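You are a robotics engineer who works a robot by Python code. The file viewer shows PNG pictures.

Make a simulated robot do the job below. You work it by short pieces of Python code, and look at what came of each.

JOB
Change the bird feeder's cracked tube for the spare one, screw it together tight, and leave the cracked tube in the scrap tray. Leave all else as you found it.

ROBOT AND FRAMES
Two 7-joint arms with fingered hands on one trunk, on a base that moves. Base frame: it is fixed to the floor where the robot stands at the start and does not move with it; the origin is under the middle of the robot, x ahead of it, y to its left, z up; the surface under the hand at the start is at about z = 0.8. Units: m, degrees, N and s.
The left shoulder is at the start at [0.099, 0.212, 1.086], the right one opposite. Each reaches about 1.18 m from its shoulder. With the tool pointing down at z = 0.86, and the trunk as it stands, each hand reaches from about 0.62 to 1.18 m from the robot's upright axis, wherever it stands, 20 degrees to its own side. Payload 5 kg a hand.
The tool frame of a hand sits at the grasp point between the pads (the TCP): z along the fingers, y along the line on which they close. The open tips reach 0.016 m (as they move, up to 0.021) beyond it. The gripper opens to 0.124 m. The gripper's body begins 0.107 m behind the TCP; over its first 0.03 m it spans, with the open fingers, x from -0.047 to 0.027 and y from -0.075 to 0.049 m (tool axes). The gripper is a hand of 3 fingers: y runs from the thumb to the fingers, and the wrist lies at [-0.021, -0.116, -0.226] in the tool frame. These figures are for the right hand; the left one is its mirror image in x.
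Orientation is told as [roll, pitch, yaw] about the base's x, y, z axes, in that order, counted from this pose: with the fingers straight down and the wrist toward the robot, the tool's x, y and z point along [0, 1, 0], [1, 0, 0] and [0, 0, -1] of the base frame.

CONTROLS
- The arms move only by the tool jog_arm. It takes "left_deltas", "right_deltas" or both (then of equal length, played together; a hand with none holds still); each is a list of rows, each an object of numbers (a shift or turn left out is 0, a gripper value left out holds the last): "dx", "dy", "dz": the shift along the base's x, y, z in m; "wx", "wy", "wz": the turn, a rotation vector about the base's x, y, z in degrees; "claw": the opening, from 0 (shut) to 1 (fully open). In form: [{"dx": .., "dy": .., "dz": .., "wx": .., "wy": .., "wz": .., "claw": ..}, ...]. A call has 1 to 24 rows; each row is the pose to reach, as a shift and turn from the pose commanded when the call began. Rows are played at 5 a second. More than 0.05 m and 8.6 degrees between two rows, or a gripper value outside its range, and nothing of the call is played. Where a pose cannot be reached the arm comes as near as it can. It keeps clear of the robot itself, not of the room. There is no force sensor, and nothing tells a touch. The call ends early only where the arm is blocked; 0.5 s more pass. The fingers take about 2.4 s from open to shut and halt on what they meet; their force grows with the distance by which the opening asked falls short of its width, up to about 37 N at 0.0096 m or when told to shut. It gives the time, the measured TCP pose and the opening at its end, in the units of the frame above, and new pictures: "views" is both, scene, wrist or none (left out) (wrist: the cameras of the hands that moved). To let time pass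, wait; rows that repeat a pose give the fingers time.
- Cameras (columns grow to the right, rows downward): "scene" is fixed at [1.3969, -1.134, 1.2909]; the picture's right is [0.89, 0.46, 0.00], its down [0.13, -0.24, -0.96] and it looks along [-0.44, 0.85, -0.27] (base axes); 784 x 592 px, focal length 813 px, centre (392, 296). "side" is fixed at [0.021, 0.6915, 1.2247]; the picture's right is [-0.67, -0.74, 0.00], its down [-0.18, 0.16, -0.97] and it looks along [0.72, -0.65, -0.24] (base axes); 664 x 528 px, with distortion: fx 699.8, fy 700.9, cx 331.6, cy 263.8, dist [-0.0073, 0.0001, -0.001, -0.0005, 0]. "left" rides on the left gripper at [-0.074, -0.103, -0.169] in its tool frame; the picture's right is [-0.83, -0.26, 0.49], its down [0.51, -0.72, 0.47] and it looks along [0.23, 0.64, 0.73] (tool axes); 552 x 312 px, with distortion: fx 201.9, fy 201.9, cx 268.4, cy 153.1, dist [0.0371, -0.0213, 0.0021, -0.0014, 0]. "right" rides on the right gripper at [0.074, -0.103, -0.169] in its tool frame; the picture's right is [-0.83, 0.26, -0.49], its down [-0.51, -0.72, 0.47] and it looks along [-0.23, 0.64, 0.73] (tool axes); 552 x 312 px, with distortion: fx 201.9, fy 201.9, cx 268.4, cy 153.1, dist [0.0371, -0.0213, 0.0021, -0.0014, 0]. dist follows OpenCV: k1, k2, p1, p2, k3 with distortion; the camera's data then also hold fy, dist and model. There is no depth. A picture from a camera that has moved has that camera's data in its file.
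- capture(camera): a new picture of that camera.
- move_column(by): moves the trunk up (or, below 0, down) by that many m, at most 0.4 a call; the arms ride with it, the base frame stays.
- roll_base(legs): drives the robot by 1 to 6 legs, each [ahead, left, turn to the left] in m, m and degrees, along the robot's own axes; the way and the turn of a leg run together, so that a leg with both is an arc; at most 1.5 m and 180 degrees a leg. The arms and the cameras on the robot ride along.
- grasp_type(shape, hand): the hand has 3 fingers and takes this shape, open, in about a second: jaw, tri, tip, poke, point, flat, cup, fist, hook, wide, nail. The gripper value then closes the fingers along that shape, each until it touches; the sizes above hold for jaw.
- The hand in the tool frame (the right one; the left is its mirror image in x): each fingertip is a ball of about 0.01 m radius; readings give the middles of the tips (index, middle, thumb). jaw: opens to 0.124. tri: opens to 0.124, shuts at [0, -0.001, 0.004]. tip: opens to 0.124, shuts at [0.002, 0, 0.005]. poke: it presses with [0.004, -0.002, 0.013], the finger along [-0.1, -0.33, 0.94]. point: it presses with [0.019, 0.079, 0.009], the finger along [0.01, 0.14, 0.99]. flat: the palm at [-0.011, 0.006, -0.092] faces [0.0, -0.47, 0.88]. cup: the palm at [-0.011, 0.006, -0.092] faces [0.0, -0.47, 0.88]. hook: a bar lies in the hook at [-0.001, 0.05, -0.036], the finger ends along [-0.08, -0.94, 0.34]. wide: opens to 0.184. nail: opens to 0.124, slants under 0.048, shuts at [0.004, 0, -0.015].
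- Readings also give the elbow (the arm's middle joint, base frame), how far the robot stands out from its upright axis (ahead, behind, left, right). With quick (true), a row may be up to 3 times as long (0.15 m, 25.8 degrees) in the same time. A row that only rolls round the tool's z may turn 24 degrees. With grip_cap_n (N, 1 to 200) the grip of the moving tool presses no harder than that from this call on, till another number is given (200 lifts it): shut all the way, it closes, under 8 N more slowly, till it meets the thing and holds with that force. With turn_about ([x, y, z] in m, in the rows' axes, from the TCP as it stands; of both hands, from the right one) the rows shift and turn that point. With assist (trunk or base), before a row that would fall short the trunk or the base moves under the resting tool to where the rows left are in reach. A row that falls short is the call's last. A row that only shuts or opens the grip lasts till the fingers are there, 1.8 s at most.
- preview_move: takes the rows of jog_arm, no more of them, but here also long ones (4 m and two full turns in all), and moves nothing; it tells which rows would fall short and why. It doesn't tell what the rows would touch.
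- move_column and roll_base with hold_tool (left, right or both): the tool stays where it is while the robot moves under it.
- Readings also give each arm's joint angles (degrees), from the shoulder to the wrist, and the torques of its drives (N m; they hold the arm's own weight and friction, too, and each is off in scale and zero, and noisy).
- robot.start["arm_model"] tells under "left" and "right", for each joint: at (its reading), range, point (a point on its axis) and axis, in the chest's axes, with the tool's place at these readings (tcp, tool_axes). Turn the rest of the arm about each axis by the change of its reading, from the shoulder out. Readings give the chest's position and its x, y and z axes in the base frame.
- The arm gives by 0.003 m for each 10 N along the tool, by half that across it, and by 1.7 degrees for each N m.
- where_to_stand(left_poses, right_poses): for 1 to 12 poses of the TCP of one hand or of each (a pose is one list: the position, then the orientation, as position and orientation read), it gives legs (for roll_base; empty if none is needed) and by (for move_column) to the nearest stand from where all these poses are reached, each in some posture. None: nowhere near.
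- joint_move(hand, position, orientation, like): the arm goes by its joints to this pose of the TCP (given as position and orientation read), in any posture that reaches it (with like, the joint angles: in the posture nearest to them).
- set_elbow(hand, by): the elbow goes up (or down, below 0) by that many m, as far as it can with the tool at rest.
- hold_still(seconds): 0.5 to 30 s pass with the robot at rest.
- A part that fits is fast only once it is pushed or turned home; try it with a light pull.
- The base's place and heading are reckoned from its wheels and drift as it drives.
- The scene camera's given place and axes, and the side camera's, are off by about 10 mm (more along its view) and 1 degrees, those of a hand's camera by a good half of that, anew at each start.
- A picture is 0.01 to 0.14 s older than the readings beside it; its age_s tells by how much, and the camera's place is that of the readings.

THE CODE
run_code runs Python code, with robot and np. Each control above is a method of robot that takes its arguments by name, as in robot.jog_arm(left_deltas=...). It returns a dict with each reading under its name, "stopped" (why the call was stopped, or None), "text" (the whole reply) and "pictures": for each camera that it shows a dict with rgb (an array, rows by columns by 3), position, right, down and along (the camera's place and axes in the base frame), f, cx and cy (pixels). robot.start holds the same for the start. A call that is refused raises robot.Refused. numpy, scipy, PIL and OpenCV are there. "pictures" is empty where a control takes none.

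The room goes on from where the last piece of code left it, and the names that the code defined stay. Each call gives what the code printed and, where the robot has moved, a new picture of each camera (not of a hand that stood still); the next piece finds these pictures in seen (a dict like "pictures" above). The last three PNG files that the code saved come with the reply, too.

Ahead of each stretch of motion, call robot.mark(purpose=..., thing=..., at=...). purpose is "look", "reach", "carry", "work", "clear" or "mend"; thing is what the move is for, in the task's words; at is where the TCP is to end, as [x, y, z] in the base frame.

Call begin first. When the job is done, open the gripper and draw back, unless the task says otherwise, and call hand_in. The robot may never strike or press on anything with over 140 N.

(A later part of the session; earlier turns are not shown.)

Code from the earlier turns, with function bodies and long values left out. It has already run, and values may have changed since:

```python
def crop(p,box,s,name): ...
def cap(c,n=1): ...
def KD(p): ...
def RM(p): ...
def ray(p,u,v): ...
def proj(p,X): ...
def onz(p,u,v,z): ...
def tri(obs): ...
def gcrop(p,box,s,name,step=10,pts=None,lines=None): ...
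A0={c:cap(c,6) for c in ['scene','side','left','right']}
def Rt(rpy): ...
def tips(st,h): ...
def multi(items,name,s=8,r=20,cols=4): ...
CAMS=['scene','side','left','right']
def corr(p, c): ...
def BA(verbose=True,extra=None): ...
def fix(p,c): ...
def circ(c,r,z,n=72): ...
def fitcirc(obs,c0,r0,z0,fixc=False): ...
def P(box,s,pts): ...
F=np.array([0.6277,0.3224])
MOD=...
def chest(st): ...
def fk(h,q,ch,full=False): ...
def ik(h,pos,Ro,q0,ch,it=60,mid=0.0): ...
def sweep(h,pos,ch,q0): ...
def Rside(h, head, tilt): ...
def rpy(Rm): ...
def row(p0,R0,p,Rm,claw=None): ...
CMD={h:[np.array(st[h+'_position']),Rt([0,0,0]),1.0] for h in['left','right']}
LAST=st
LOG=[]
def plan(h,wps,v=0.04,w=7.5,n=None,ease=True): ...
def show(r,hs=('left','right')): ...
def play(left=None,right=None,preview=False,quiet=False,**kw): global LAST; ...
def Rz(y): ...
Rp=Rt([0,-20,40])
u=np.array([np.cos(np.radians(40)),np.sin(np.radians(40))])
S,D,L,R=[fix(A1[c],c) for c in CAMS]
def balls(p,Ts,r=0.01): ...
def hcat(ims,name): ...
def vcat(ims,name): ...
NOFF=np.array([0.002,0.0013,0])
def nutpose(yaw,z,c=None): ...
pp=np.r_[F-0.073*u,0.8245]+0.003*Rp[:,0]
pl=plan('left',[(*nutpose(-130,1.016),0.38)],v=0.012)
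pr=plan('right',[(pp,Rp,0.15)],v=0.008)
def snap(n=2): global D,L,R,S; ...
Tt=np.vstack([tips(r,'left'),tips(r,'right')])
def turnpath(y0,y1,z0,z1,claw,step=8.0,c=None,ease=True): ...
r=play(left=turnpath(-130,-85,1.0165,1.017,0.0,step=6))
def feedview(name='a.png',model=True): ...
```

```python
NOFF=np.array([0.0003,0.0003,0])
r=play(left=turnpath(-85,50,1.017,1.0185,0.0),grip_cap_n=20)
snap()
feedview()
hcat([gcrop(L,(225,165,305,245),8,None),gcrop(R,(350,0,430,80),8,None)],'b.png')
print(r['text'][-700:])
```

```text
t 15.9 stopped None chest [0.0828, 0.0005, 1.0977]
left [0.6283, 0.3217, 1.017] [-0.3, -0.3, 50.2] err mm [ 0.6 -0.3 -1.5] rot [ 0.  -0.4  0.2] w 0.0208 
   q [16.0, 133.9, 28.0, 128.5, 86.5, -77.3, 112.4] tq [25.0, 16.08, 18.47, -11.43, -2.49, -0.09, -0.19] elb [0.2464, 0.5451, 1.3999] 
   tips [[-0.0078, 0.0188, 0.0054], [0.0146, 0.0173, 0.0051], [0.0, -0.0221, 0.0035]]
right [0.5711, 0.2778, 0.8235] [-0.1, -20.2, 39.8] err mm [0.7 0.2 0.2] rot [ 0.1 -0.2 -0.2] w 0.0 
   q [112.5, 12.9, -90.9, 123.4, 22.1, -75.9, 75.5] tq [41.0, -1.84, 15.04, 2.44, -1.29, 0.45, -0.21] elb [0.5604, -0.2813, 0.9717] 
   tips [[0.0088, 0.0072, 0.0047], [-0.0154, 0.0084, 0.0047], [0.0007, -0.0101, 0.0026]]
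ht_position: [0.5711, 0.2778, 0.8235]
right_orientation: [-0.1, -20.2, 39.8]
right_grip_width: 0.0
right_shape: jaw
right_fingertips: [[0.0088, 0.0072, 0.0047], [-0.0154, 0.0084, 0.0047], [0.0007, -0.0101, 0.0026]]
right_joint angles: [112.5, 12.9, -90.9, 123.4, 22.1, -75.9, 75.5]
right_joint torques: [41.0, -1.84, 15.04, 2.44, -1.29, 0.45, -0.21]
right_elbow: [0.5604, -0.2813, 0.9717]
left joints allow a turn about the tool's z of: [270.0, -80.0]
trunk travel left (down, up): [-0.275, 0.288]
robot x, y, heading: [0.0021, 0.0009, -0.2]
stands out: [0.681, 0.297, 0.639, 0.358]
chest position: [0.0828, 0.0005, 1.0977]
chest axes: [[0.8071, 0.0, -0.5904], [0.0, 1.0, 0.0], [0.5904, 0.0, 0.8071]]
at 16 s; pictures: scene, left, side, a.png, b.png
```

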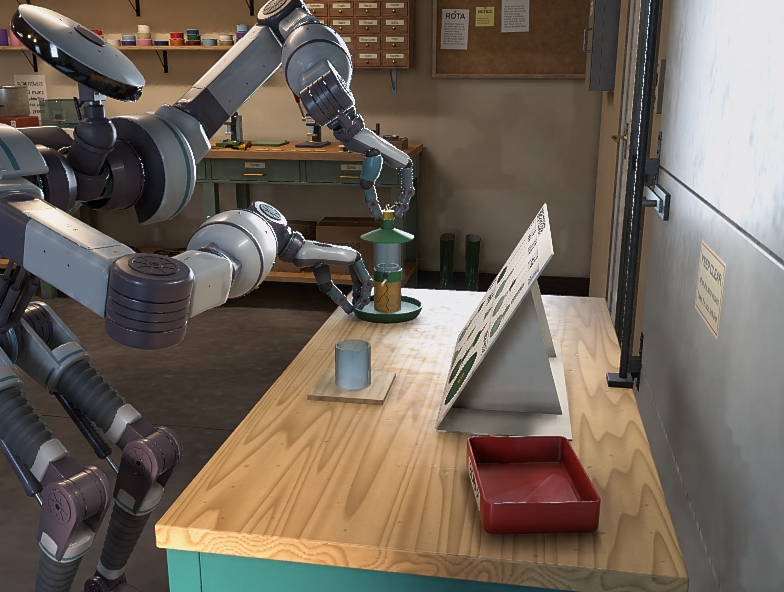

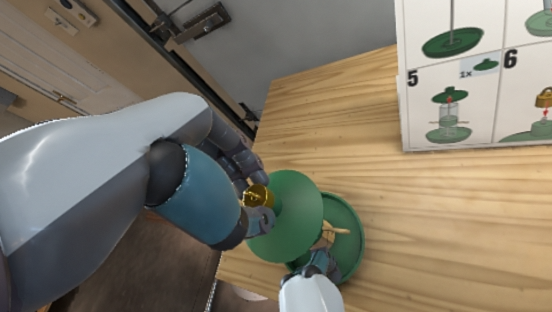

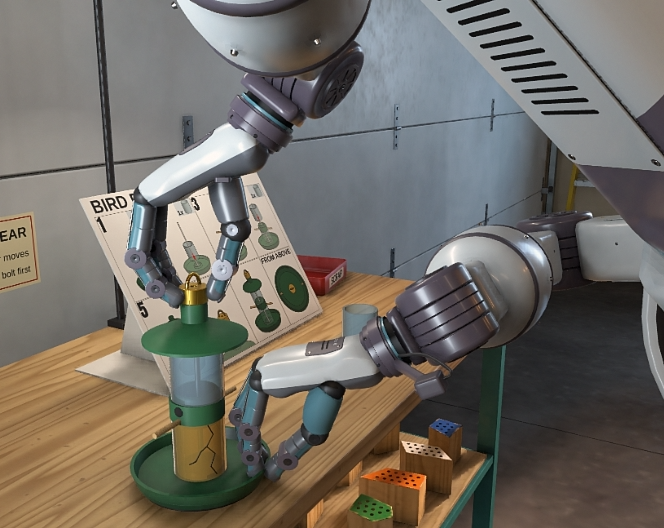

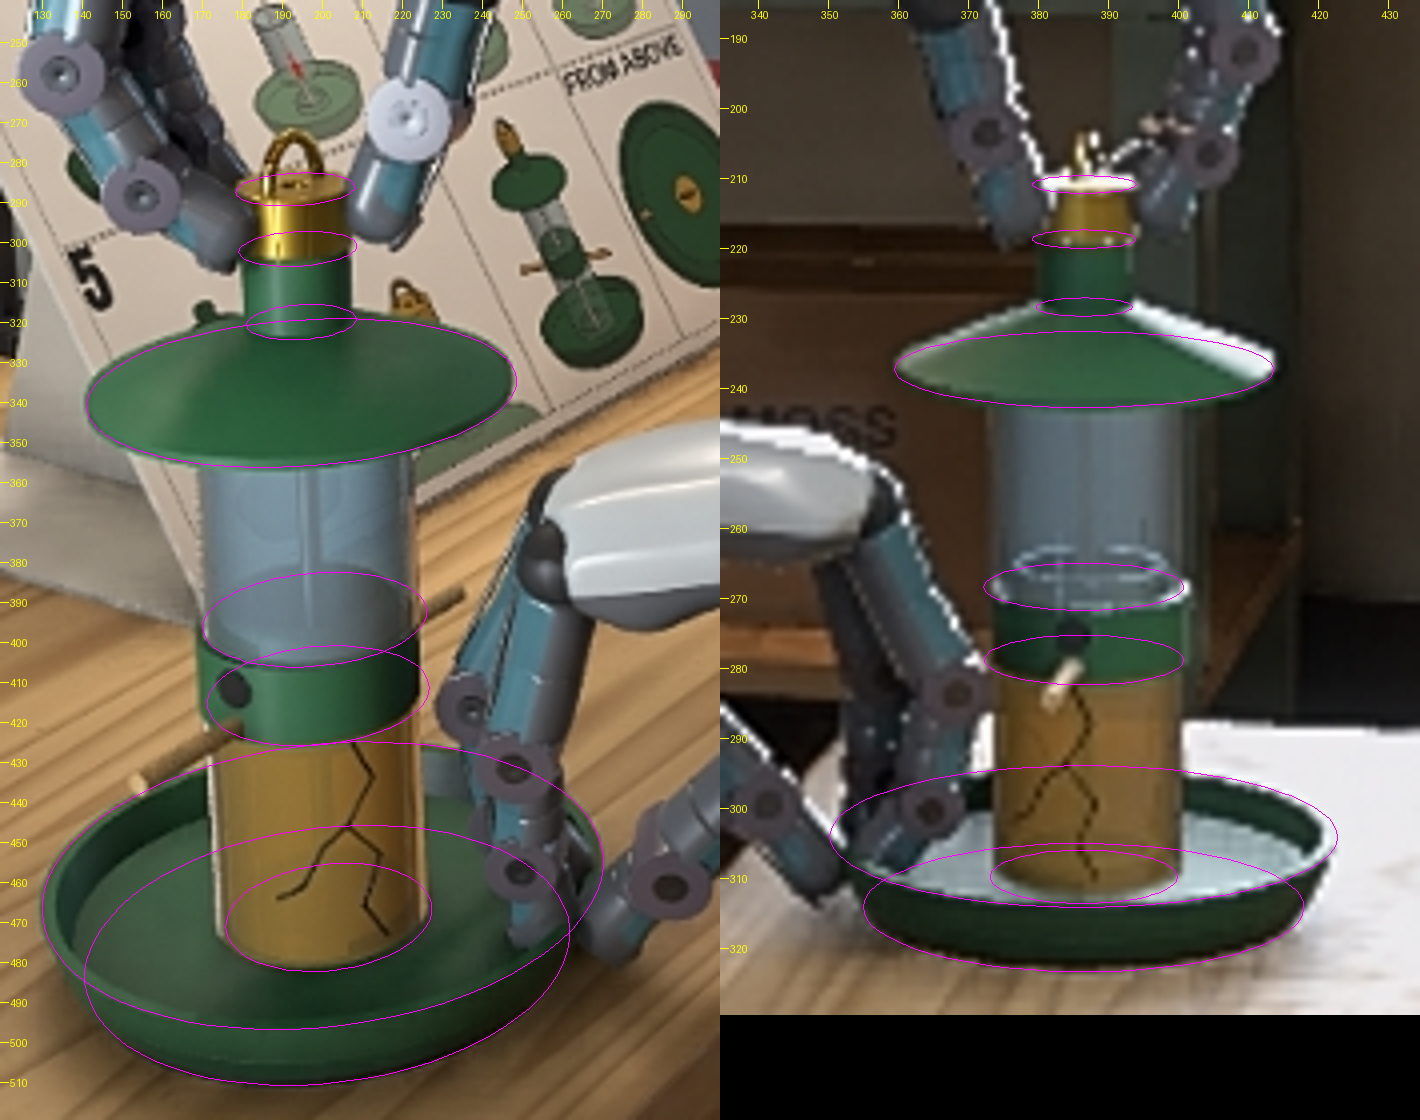

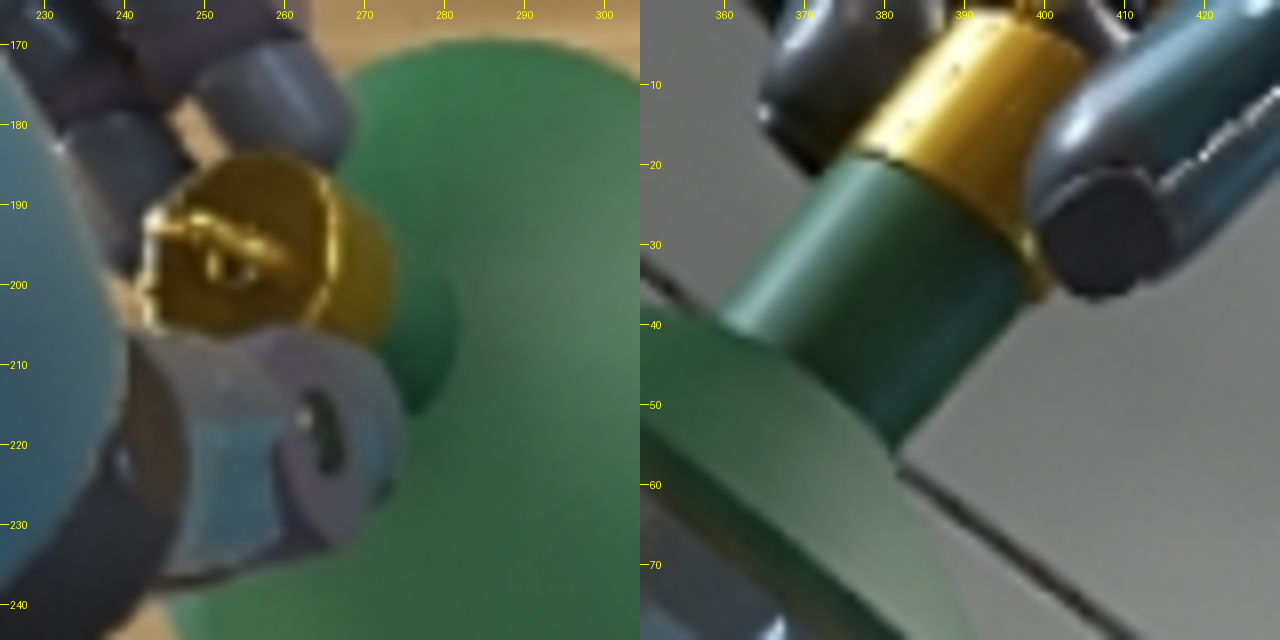

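```python
D1=cap('side',6)
def prof(img,u0,u1,v0,v1,f): 
    a=img[v0:v1,u0:u1].astype(float); return f(a).mean(1)
def edge(pr,v0):
    g=np.abs(np.diff(pr)); i=g.argmax(); lo=max(i-2,0); w=g[lo:i+3]; return v0+0.5+(w*np.arange(lo,lo+len(w))).sum()/w.sum()
def nutedges(img):
    return [round(edge(prof(img,191,197,299,310,lambda a:(a[...,0]-a[...,1])/(a.sum(2)+1)),299),2), round(edge(prof(img,188,198,351,362,lambda a:a[...,2]),351),2),round(edge(prof(img,185,200,505,516,lambda a:a[...,0]),505),2)]
print(nutedges(A0['side']['rgb']),nutedges(D1['rgb']))
hcat([gcrop(A0['side'],(175,265,212,315),18,None),gcrop(D1,(175,265,212,315),18,None)],'a.png')
```

```text
[np.float64(305.29), np.float64(357.23), np.float64(511.19)] [np.float64(304.67), np.float64(357.14), np.float64(511.12)]
at 16 s; pictures: a.png
```

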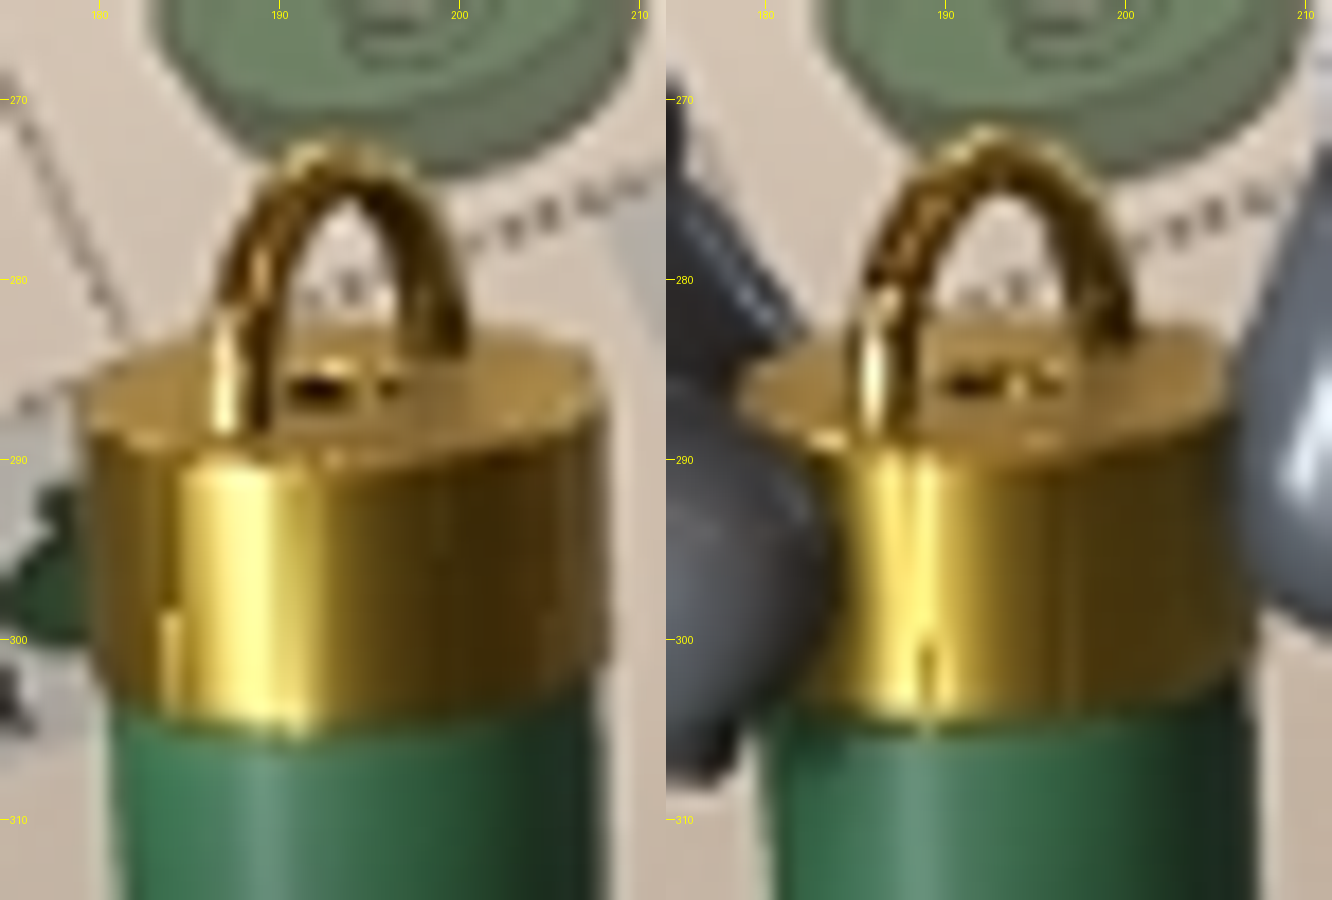

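```python
NOFF=np.zeros(3); FN=np.array([0.6280,0.3223])
def rolls(y0,y1,z,claw,step=18):
    return turnpath(y0,y1,z,z,claw,step=step,c=FN)
def unscrew(ycur,zc,z,y0=-145,y1=65):
    p=[(*nutpose(ycur,zc,FN),0.32),(*nutpose(ycur-5,z,FN),0.32)]+rolls(ycur-5,y0,z,0.32,21)+[(*nutpose(y0,z,FN),0.0)]
    r=play(left=p,quiet=True); z_a=r['left_position'][2]; w=r['left_grip_width']
    p=[(*nutpose(y0+6,z+0.002,FN),0.0)]+rolls(y0+6,y1,z+0.002,0.0,15)
    r=play(left=p,quiet=True)
    print('t',r['time_s'],'grip',w,r['left_grip_width'],'z',z_a,r['left_position'],r['left_orientation'],'edges',nutedges(cap('side',4)['rgb']))
    return r
robot.mark(purpose='work',thing="unscrew the bird feeder's nut",at=[*FN,1.02])
r=unscrew(50,1.0178,1.018)
snap(); feedview()
hcat([gcrop(D,(175,265,212,315),14,None),gcrop(R,(350,0,430,80),8,None)],'b.png')
```

```text
t 25.2 grip 0.0212 0.0192 z 1.0174 [0.6274, 0.3218, 1.0201] [0.0, 0.0, 64.9] edges [np.float64(303.4), np.float64(355.41), np.float64(510.38)]
at 25 s; pictures: scene, left, side, a.png, b.png
```

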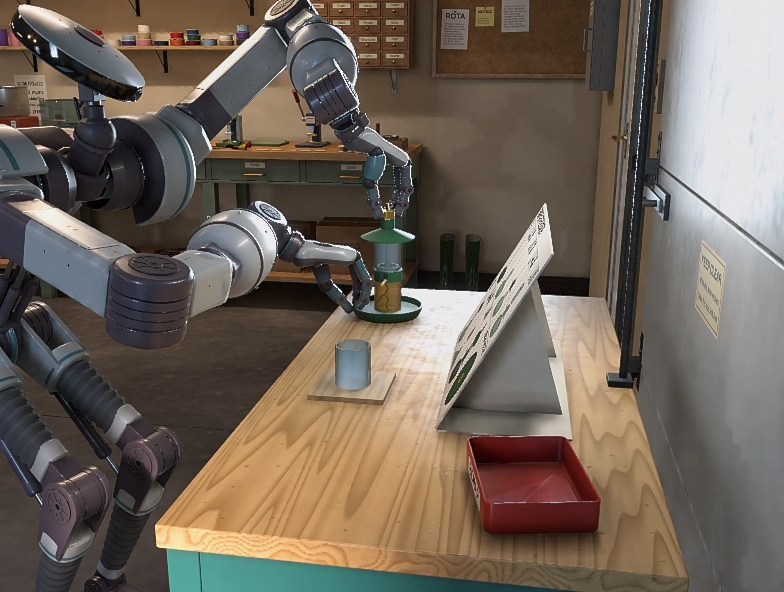

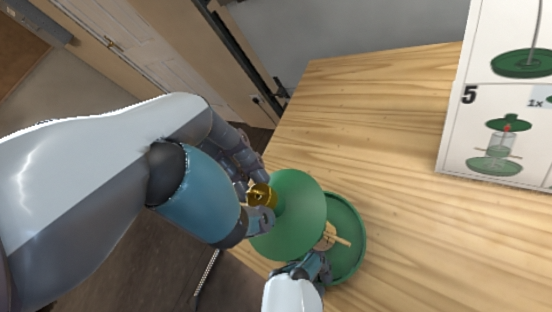

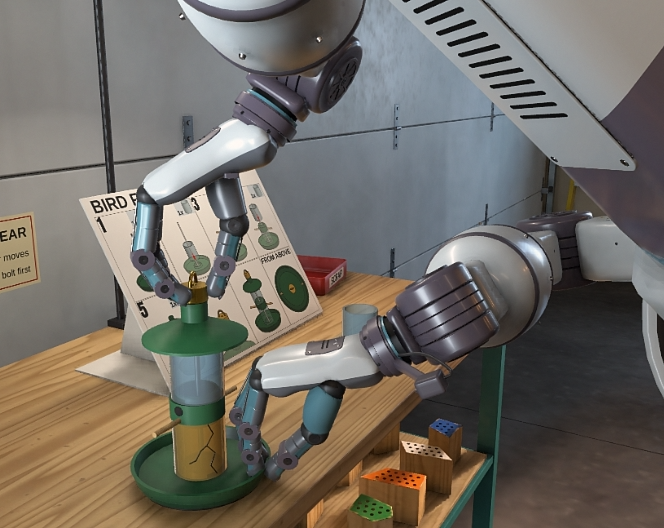

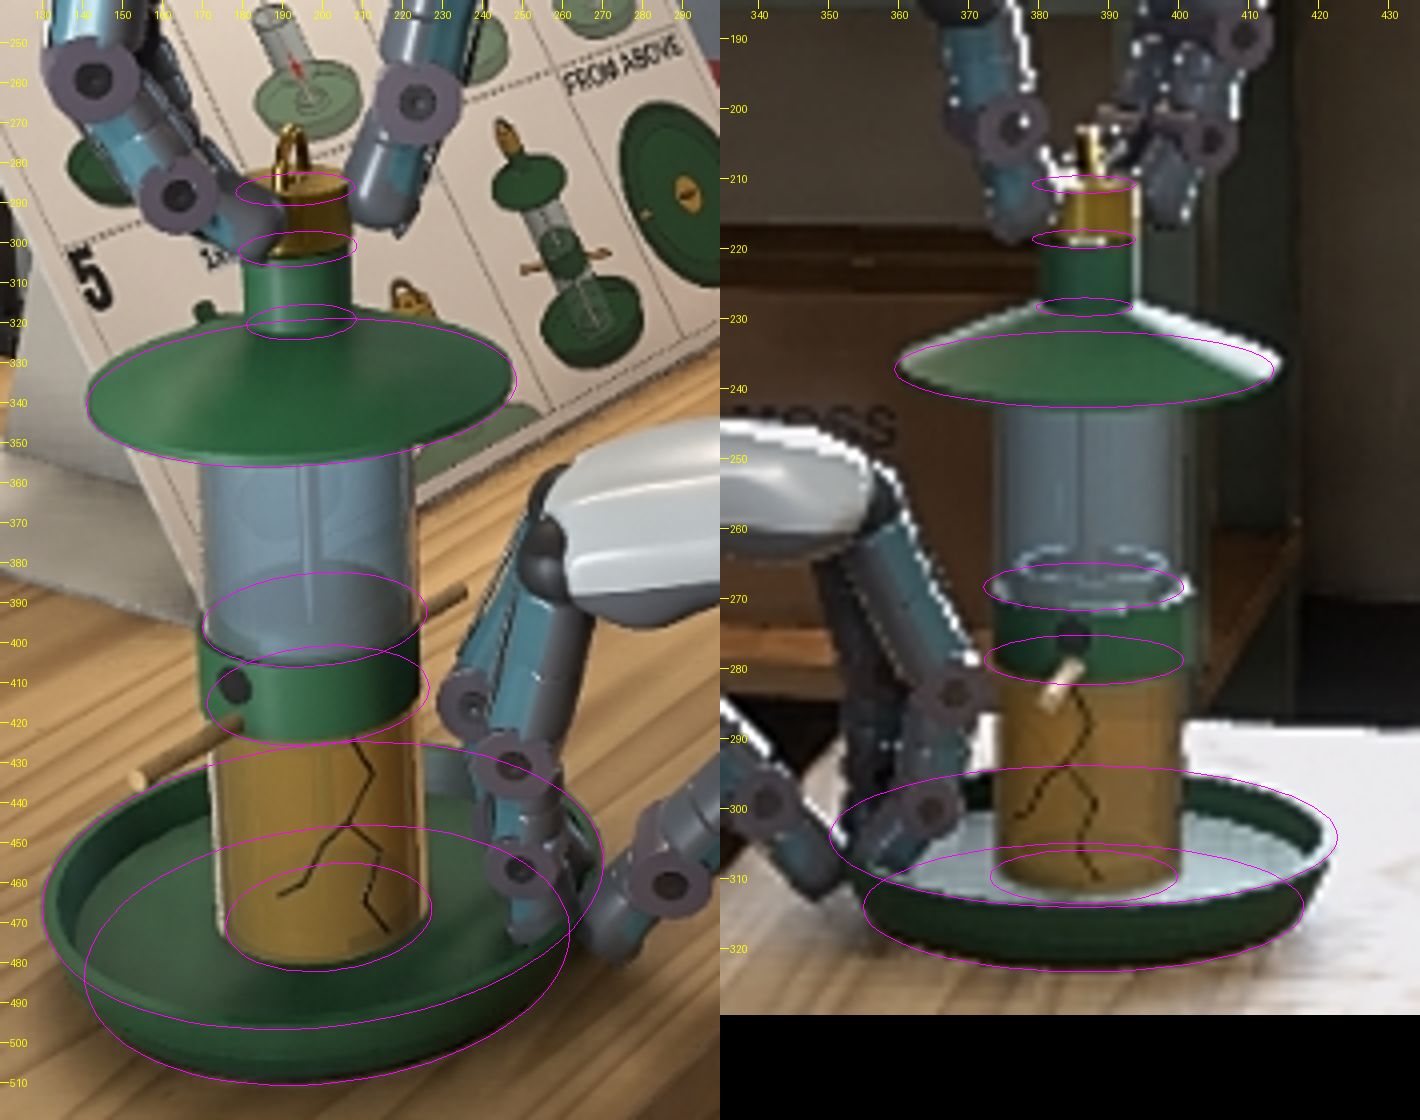

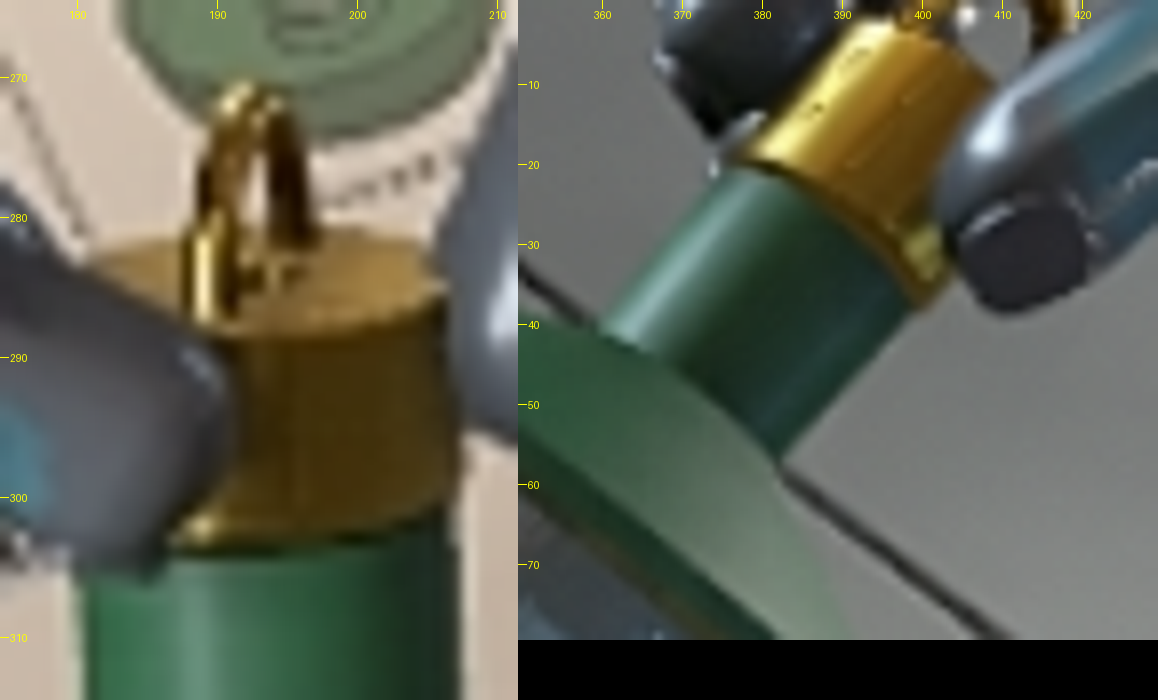

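```python
def unscrew(ycur,zc,z,y0=-145,y1=65,capn=14,pull=0.0018):
    p=[(*nutpose(ycur,zc,FN),0.32),(*nutpose(ycur-5,z,FN),0.32)]+rolls(ycur-5,y0,z,0.32,21)
    r=play(left=p,quiet=True); e0=nutedges(cap('side',4)['rgb']); Dm=cap('side',2)
    p=[(*nutpose(y0,z,FN),0.0),(*nutpose(y0+6,z+pull,FN),0.0)]+rolls(y0+6,y1,z+pull,0.0,15)
    r=play(left=p,quiet=True,grip_cap_n=capn)
    print('t',r['time_s'],'grip',r['left_grip_width'],r['left_position'],r['left_orientation'],'edges free',e0,'edges',nutedges(cap('side',4)['rgb']))
    return r,Dm
r,Dm=unscrew(65,1.0188,1.0197)
snap(); feedview()
hcat([gcrop(Dm,(175,265,212,315),12,None),gcrop(D,(175,265,212,315),12,None),gcrop(R,(350,0,430,80),7,None)],'b.png')
```

```text
t 33.0 grip 0.0209 [0.6291, 0.3223, 1.0218] [-0.7, 0.0, 64.7] edges free [np.float64(304.31), np.float64(356.59), np.float64(510.61)] edges [np.float64(303.41), np.float64(356.05), np.float64(510.4)]
at 33 s; pictures: scene, side, a.png, b.png
```

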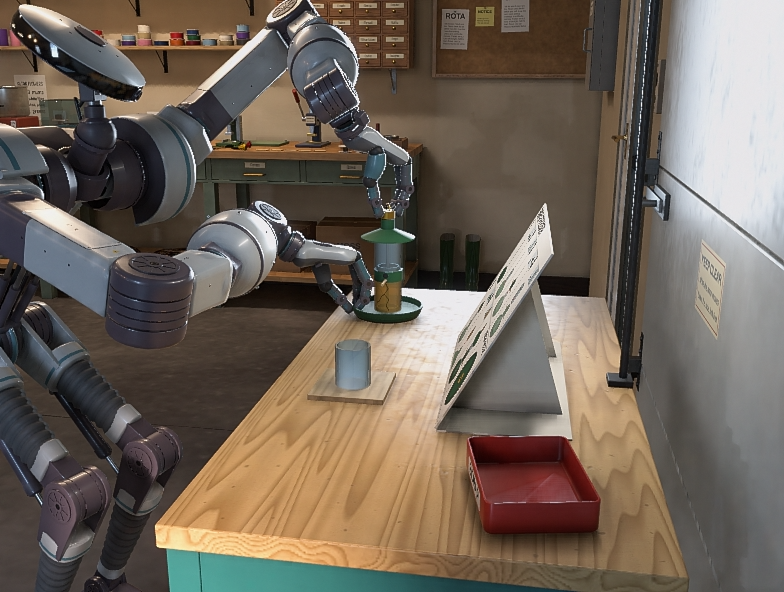

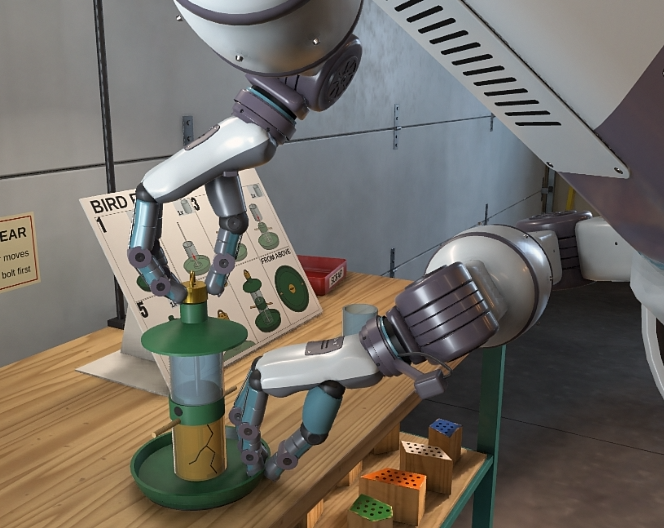

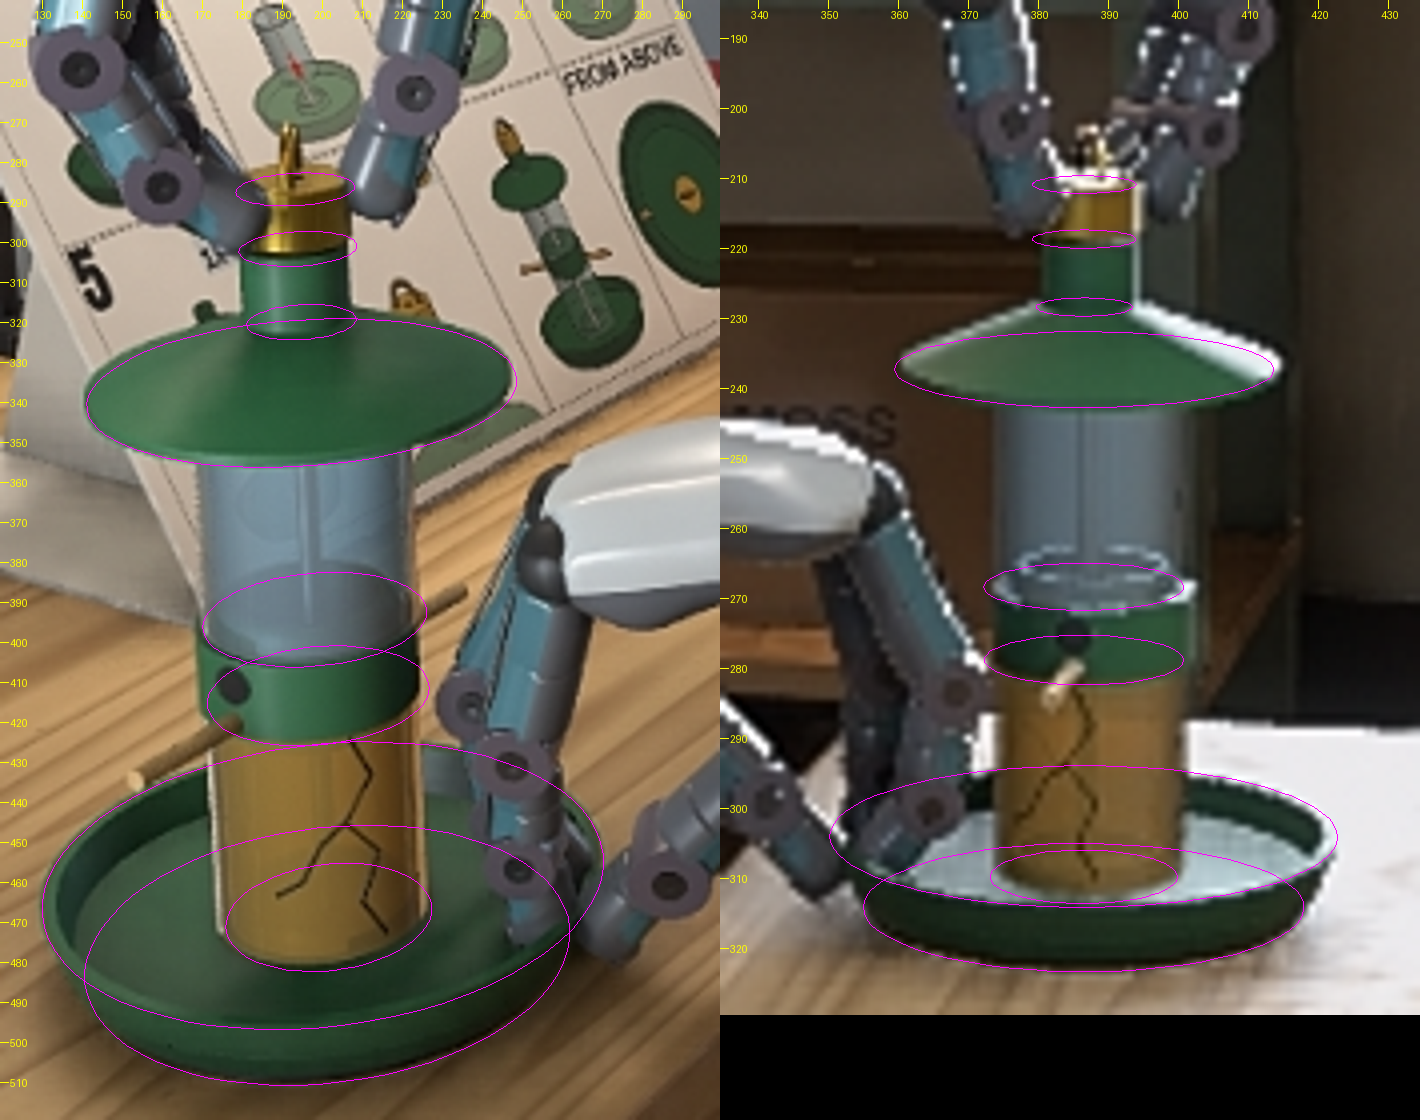

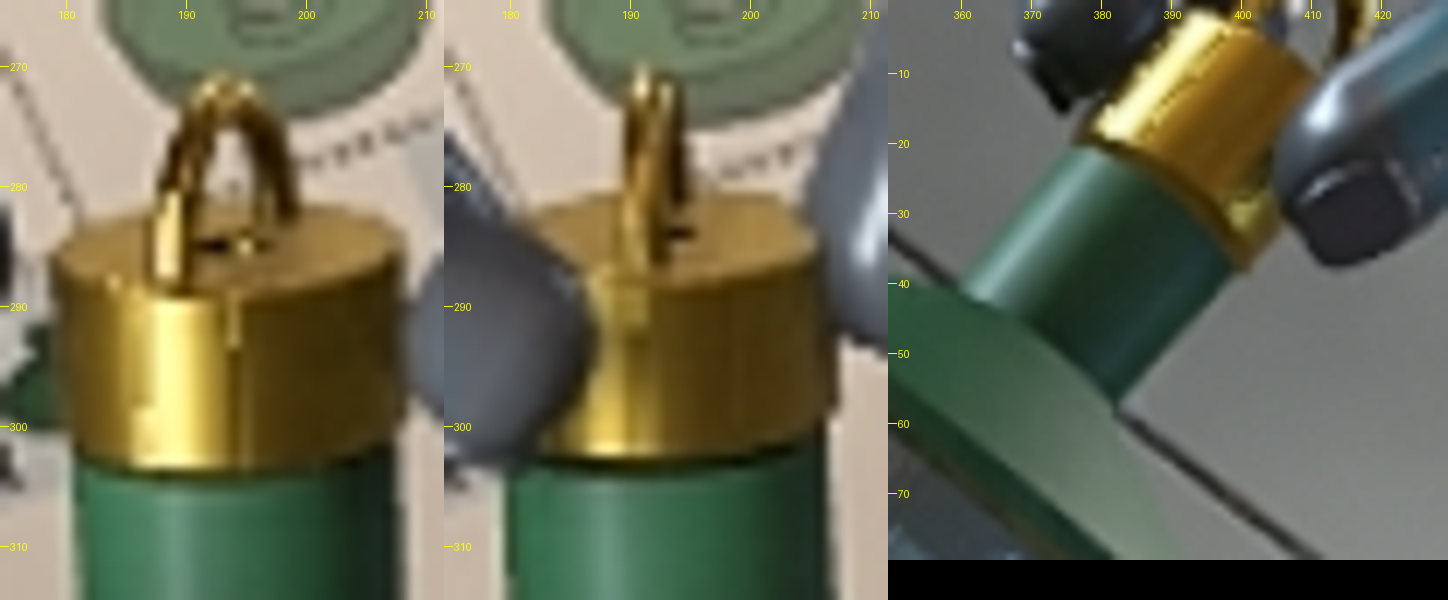

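```python
def unscrew(z,y0=-145,y1=65,capn=14,pull=0.0018):
    ycur=rpy(CMD['left'][1])[2]
    p=[(CMD['left'][0],CMD['left'][1],0.35),(*nutpose(ycur-5,z,FN),0.35)]+rolls(ycur-5,y0,z,0.35,21)
    r=play(left=p,quiet=True); Dm=cap('side',4); e0=nutedges(Dm['rgb'])
    p=[(*nutpose(y0,z,FN),0.0),(*nutpose(y0+6,z+pull,FN),0.0)]+rolls(y0+6,y1,z+pull,0.0,15)
    r=play(left=p,quiet=True,grip_cap_n=capn)
    print('t',r['time_s'],'grip',r['left_grip_width'],r['left_position'],r['left_orientation'],'edges free',e0,'edges',nutedges(cap('side',4)['rgb']))
    return r,Dm
r,Dm=unscrew(1.0203)
snap(4)
hcat([gcrop(Dm,(175,265,212,315),12,None),gcrop(D,(175,265,212,315),12,None),gcrop(R,(350,0,430,80),7,None)],'b.png')
```

```text
t 41.8 grip 0.0176 [0.6273, 0.3236, 1.0231] [0.0, 0.0, 64.9] edges free [np.float64(303.62), np.float64(356.54), np.float64(510.49)] edges [np.float64(303.49), np.float64(356.37), np.float64(510.38)]
at 42 s; pictures: scene, left, side, b.png
```

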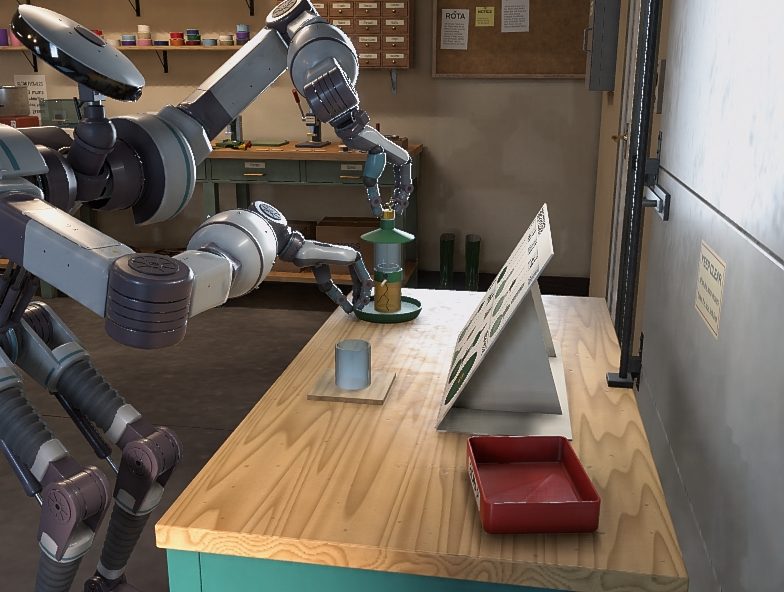

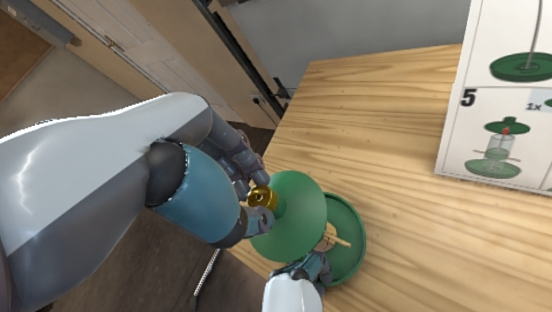

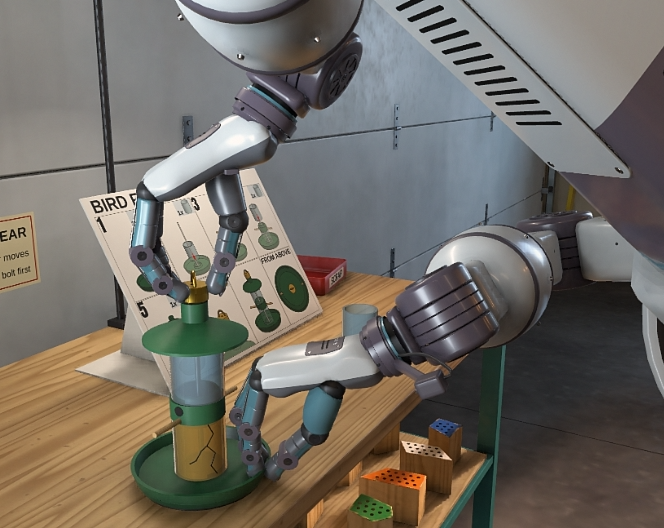

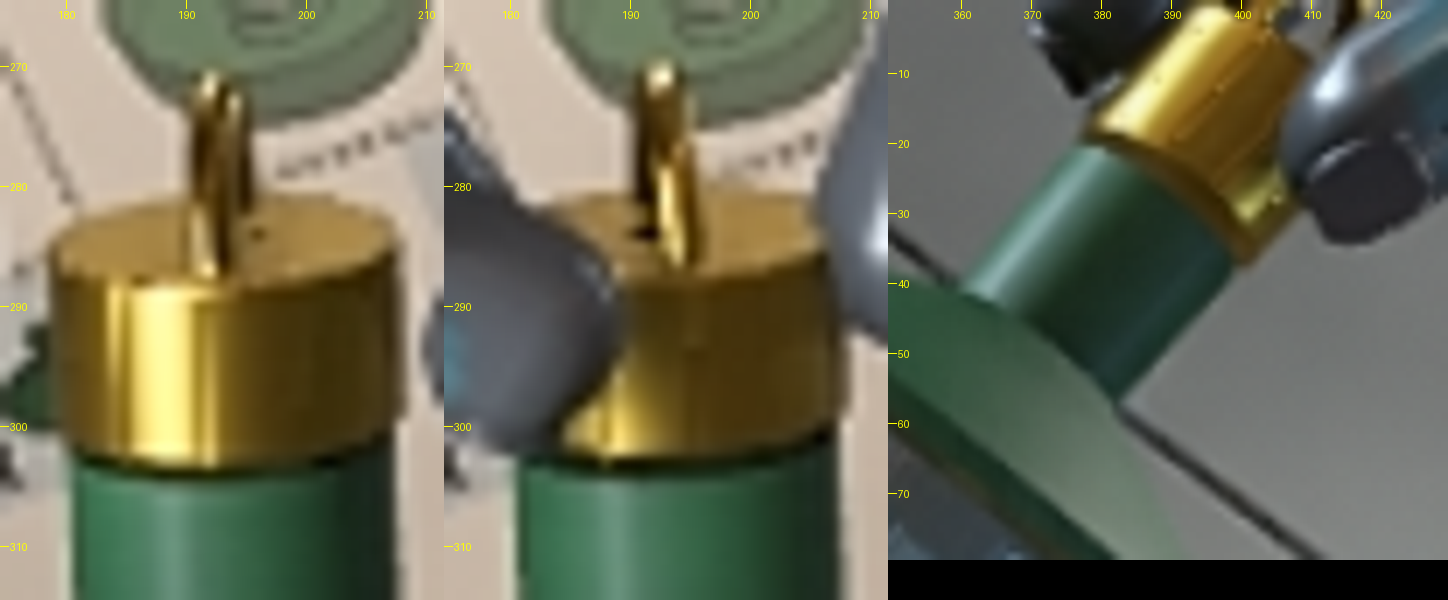

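```python
r,Dm=unscrew(1.0188,capn=16)
snap(4)
print(r['left_fingertips'])
hcat([gcrop(Dm,(175,265,212,315),12,None),gcrop(D,(175,265,212,315),12,None),gcrop(R,(350,0,430,80),7,None)],'b.png')
```

```text
t 51.0 grip 0.0214 [0.6272, 0.321, 1.0218] [-0.5, 0.0, 65.0] edges free [np.float64(303.56), np.float64(356.41), np.float64(510.37)] edges [np.float64(303.03), np.float64(356.34), np.float64(510.33)]
[[-0.0087, 0.0201, 0.0039], [0.0148, 0.0169, 0.0034], [0.0006, -0.0223, 0.0032]]
at 51 s; pictures: scene, left, side, b.png
```

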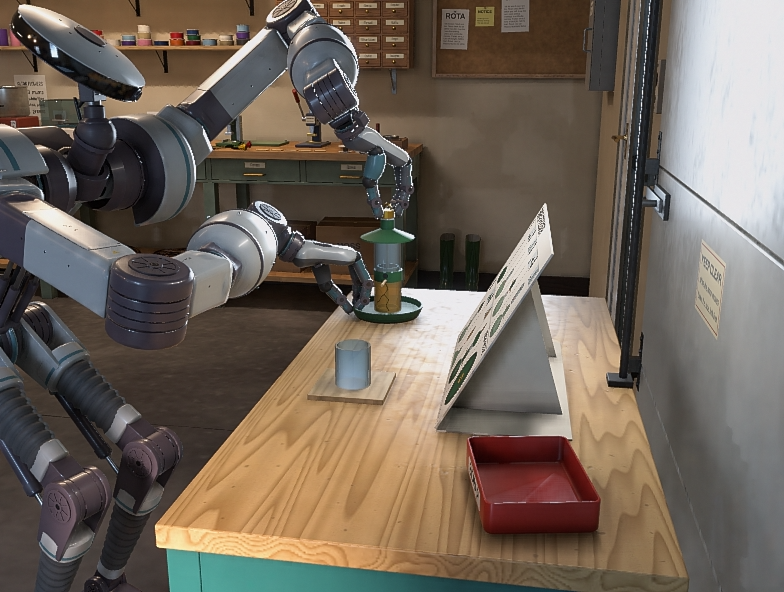

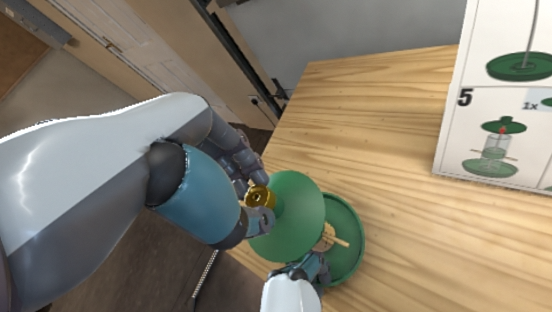

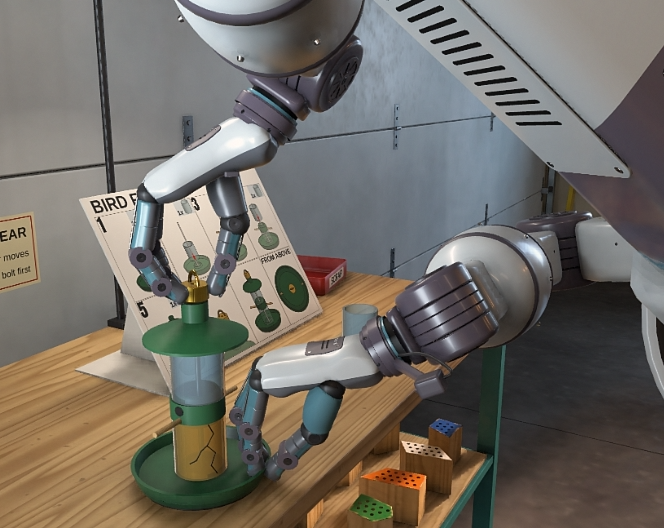

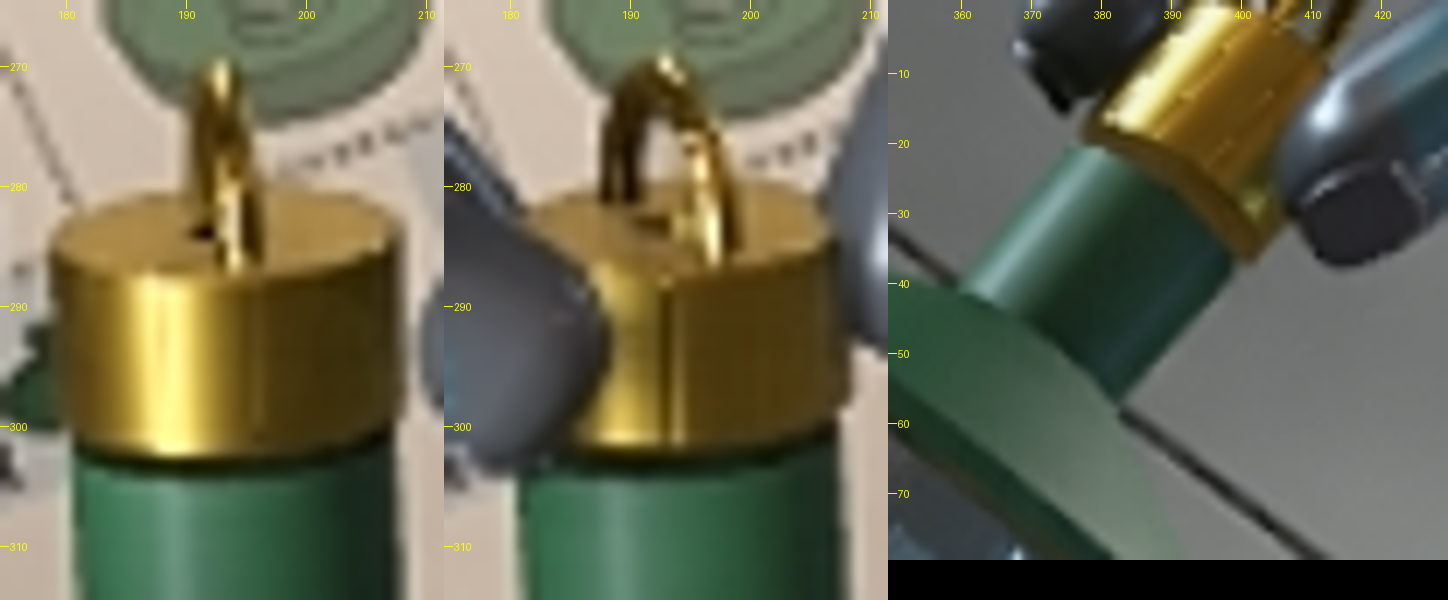

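```python
r,Dm=unscrew(1.0190,capn=16,pull=0.002)
snap(4)
print(r['left_fingertips'])
hcat([gcrop(Dm,(175,260,212,315),12,None),gcrop(D,(175,260,212,315),12,None),gcrop(R,(350,0,430,80),7,None)],'b.png')
```

```text
t 60.0 grip 0.0202 [0.6284, 0.3217, 1.0216] [-0.3, 0.0, 65.0] edges free [np.float64(303.45), np.float64(356.41), np.float64(510.39)] edges [np.float64(302.98), np.float64(356.35), np.float64(510.32)]
[[-0.0096, 0.0204, 0.0047], [0.0159, 0.0158, 0.0042], [0.0014, -0.0219, 0.0038]]
at 60 s; pictures: scene, side, b.png
```

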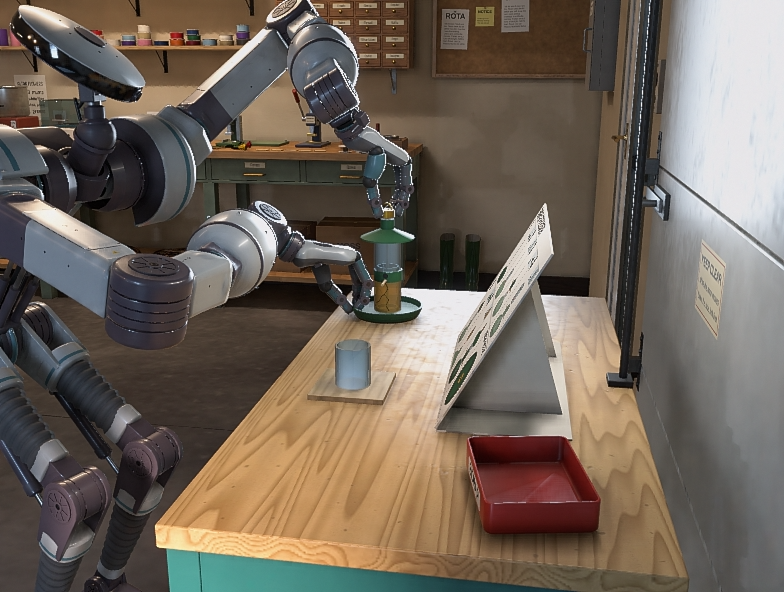

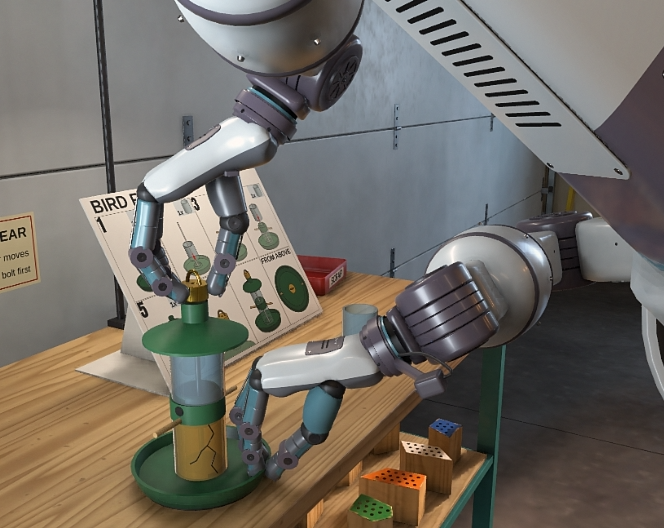

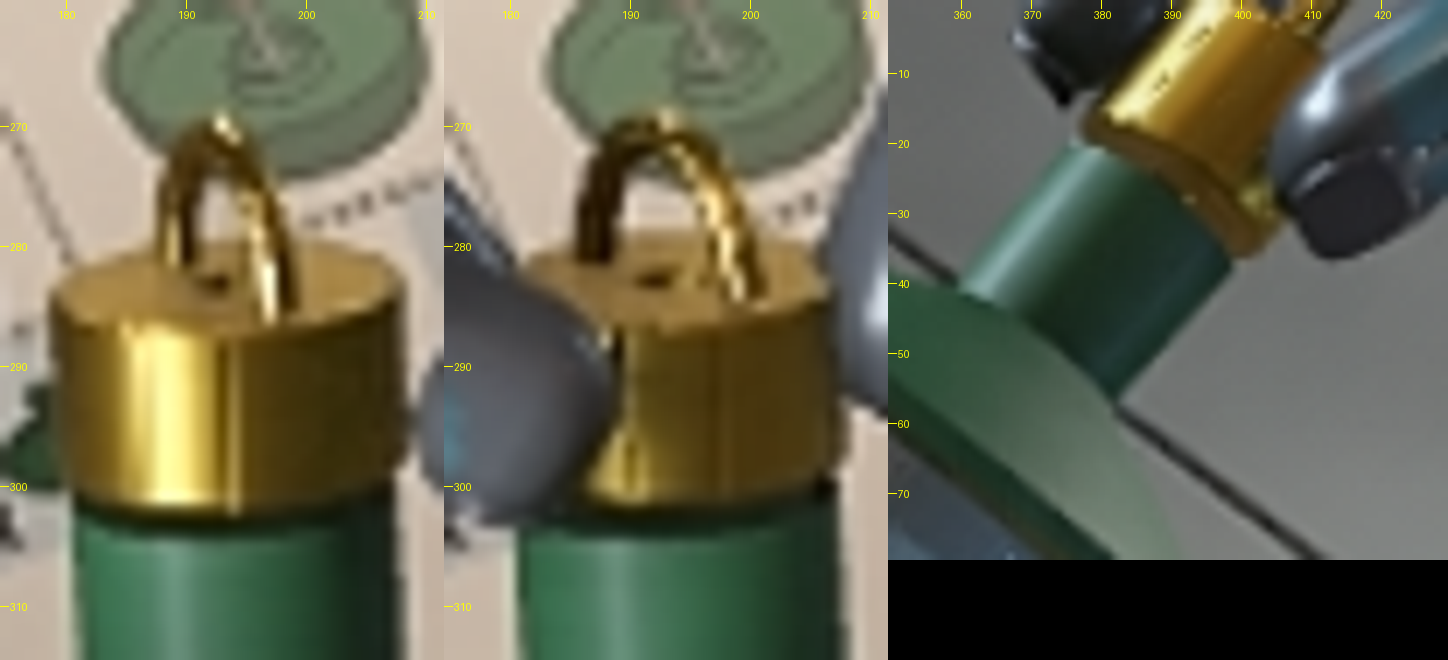

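```python
def nutz(img):
    a=img.astype(float)
    top=edge((a[275:284,202:205,0]-a[275:284,202:205,2]).mean(1)/1.0,275)
    pr=a[296:308,195:199,0].mean(1)
    # half level of red between brass and gap
    hi=pr[:3].mean(); lo=pr.min(); i=np.argmax(pr<(hi+lo)/2); b=296+i-1+(pr[i-1]-(hi+lo)/2)/(pr[i-1]-pr[i])
    return round(top,2),round(b,2)
D6=cap('side',8)
print(nutz(A0['side']['rgb']),nutz(D1['rgb']),nutz(Dm['rgb']),nutz(D6['rgb']))
print([ (x['time_s'],x['left_position'][2],x['left_joint torques']) for x in LOG[-8:]])
```

```text
(np.float64(282.09), np.float64(304.27)) (np.float64(281.96), np.float64(304.58)) (np.float64(280.22), np.float64(302.01)) (np.float64(279.5), np.float64(301.47))
[(28.4, 1.0209, [31.03, 11.74, 20.64, -5.26, 0.49, -0.34, -0.21]), (33.0, 1.0218, [24.46, 16.38, 18.02, -10.94, -2.4, -0.31, -0.19]), (37.3, 1.0216, [31.59, 13.4, 20.29, -5.12, 0.63, -0.42, -0.35]), (41.8, 1.0231, [23.63, 16.29, 17.16, -9.53, -1.84, 0.11, -0.13]), (46.1, 1.0206, [31.33, 13.42, 20.58, -5.99, 0.59, -0.58, -0.33]), (51.0, 1.0218, [24.34, 16.06, 16.89, -10.48, -1.99, -0.94, -0.19]), (55.3, 1.0193, [30.44, 14.01, 19.07, -6.05, 0.51, -0.57, -0.28]), (60.0, 1.0216, [25.13, 16.33, 16.61, -11.08, -2.58, -0.75, -0.24])]
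at 60 s; pictures: none, as the robot has not moved
```

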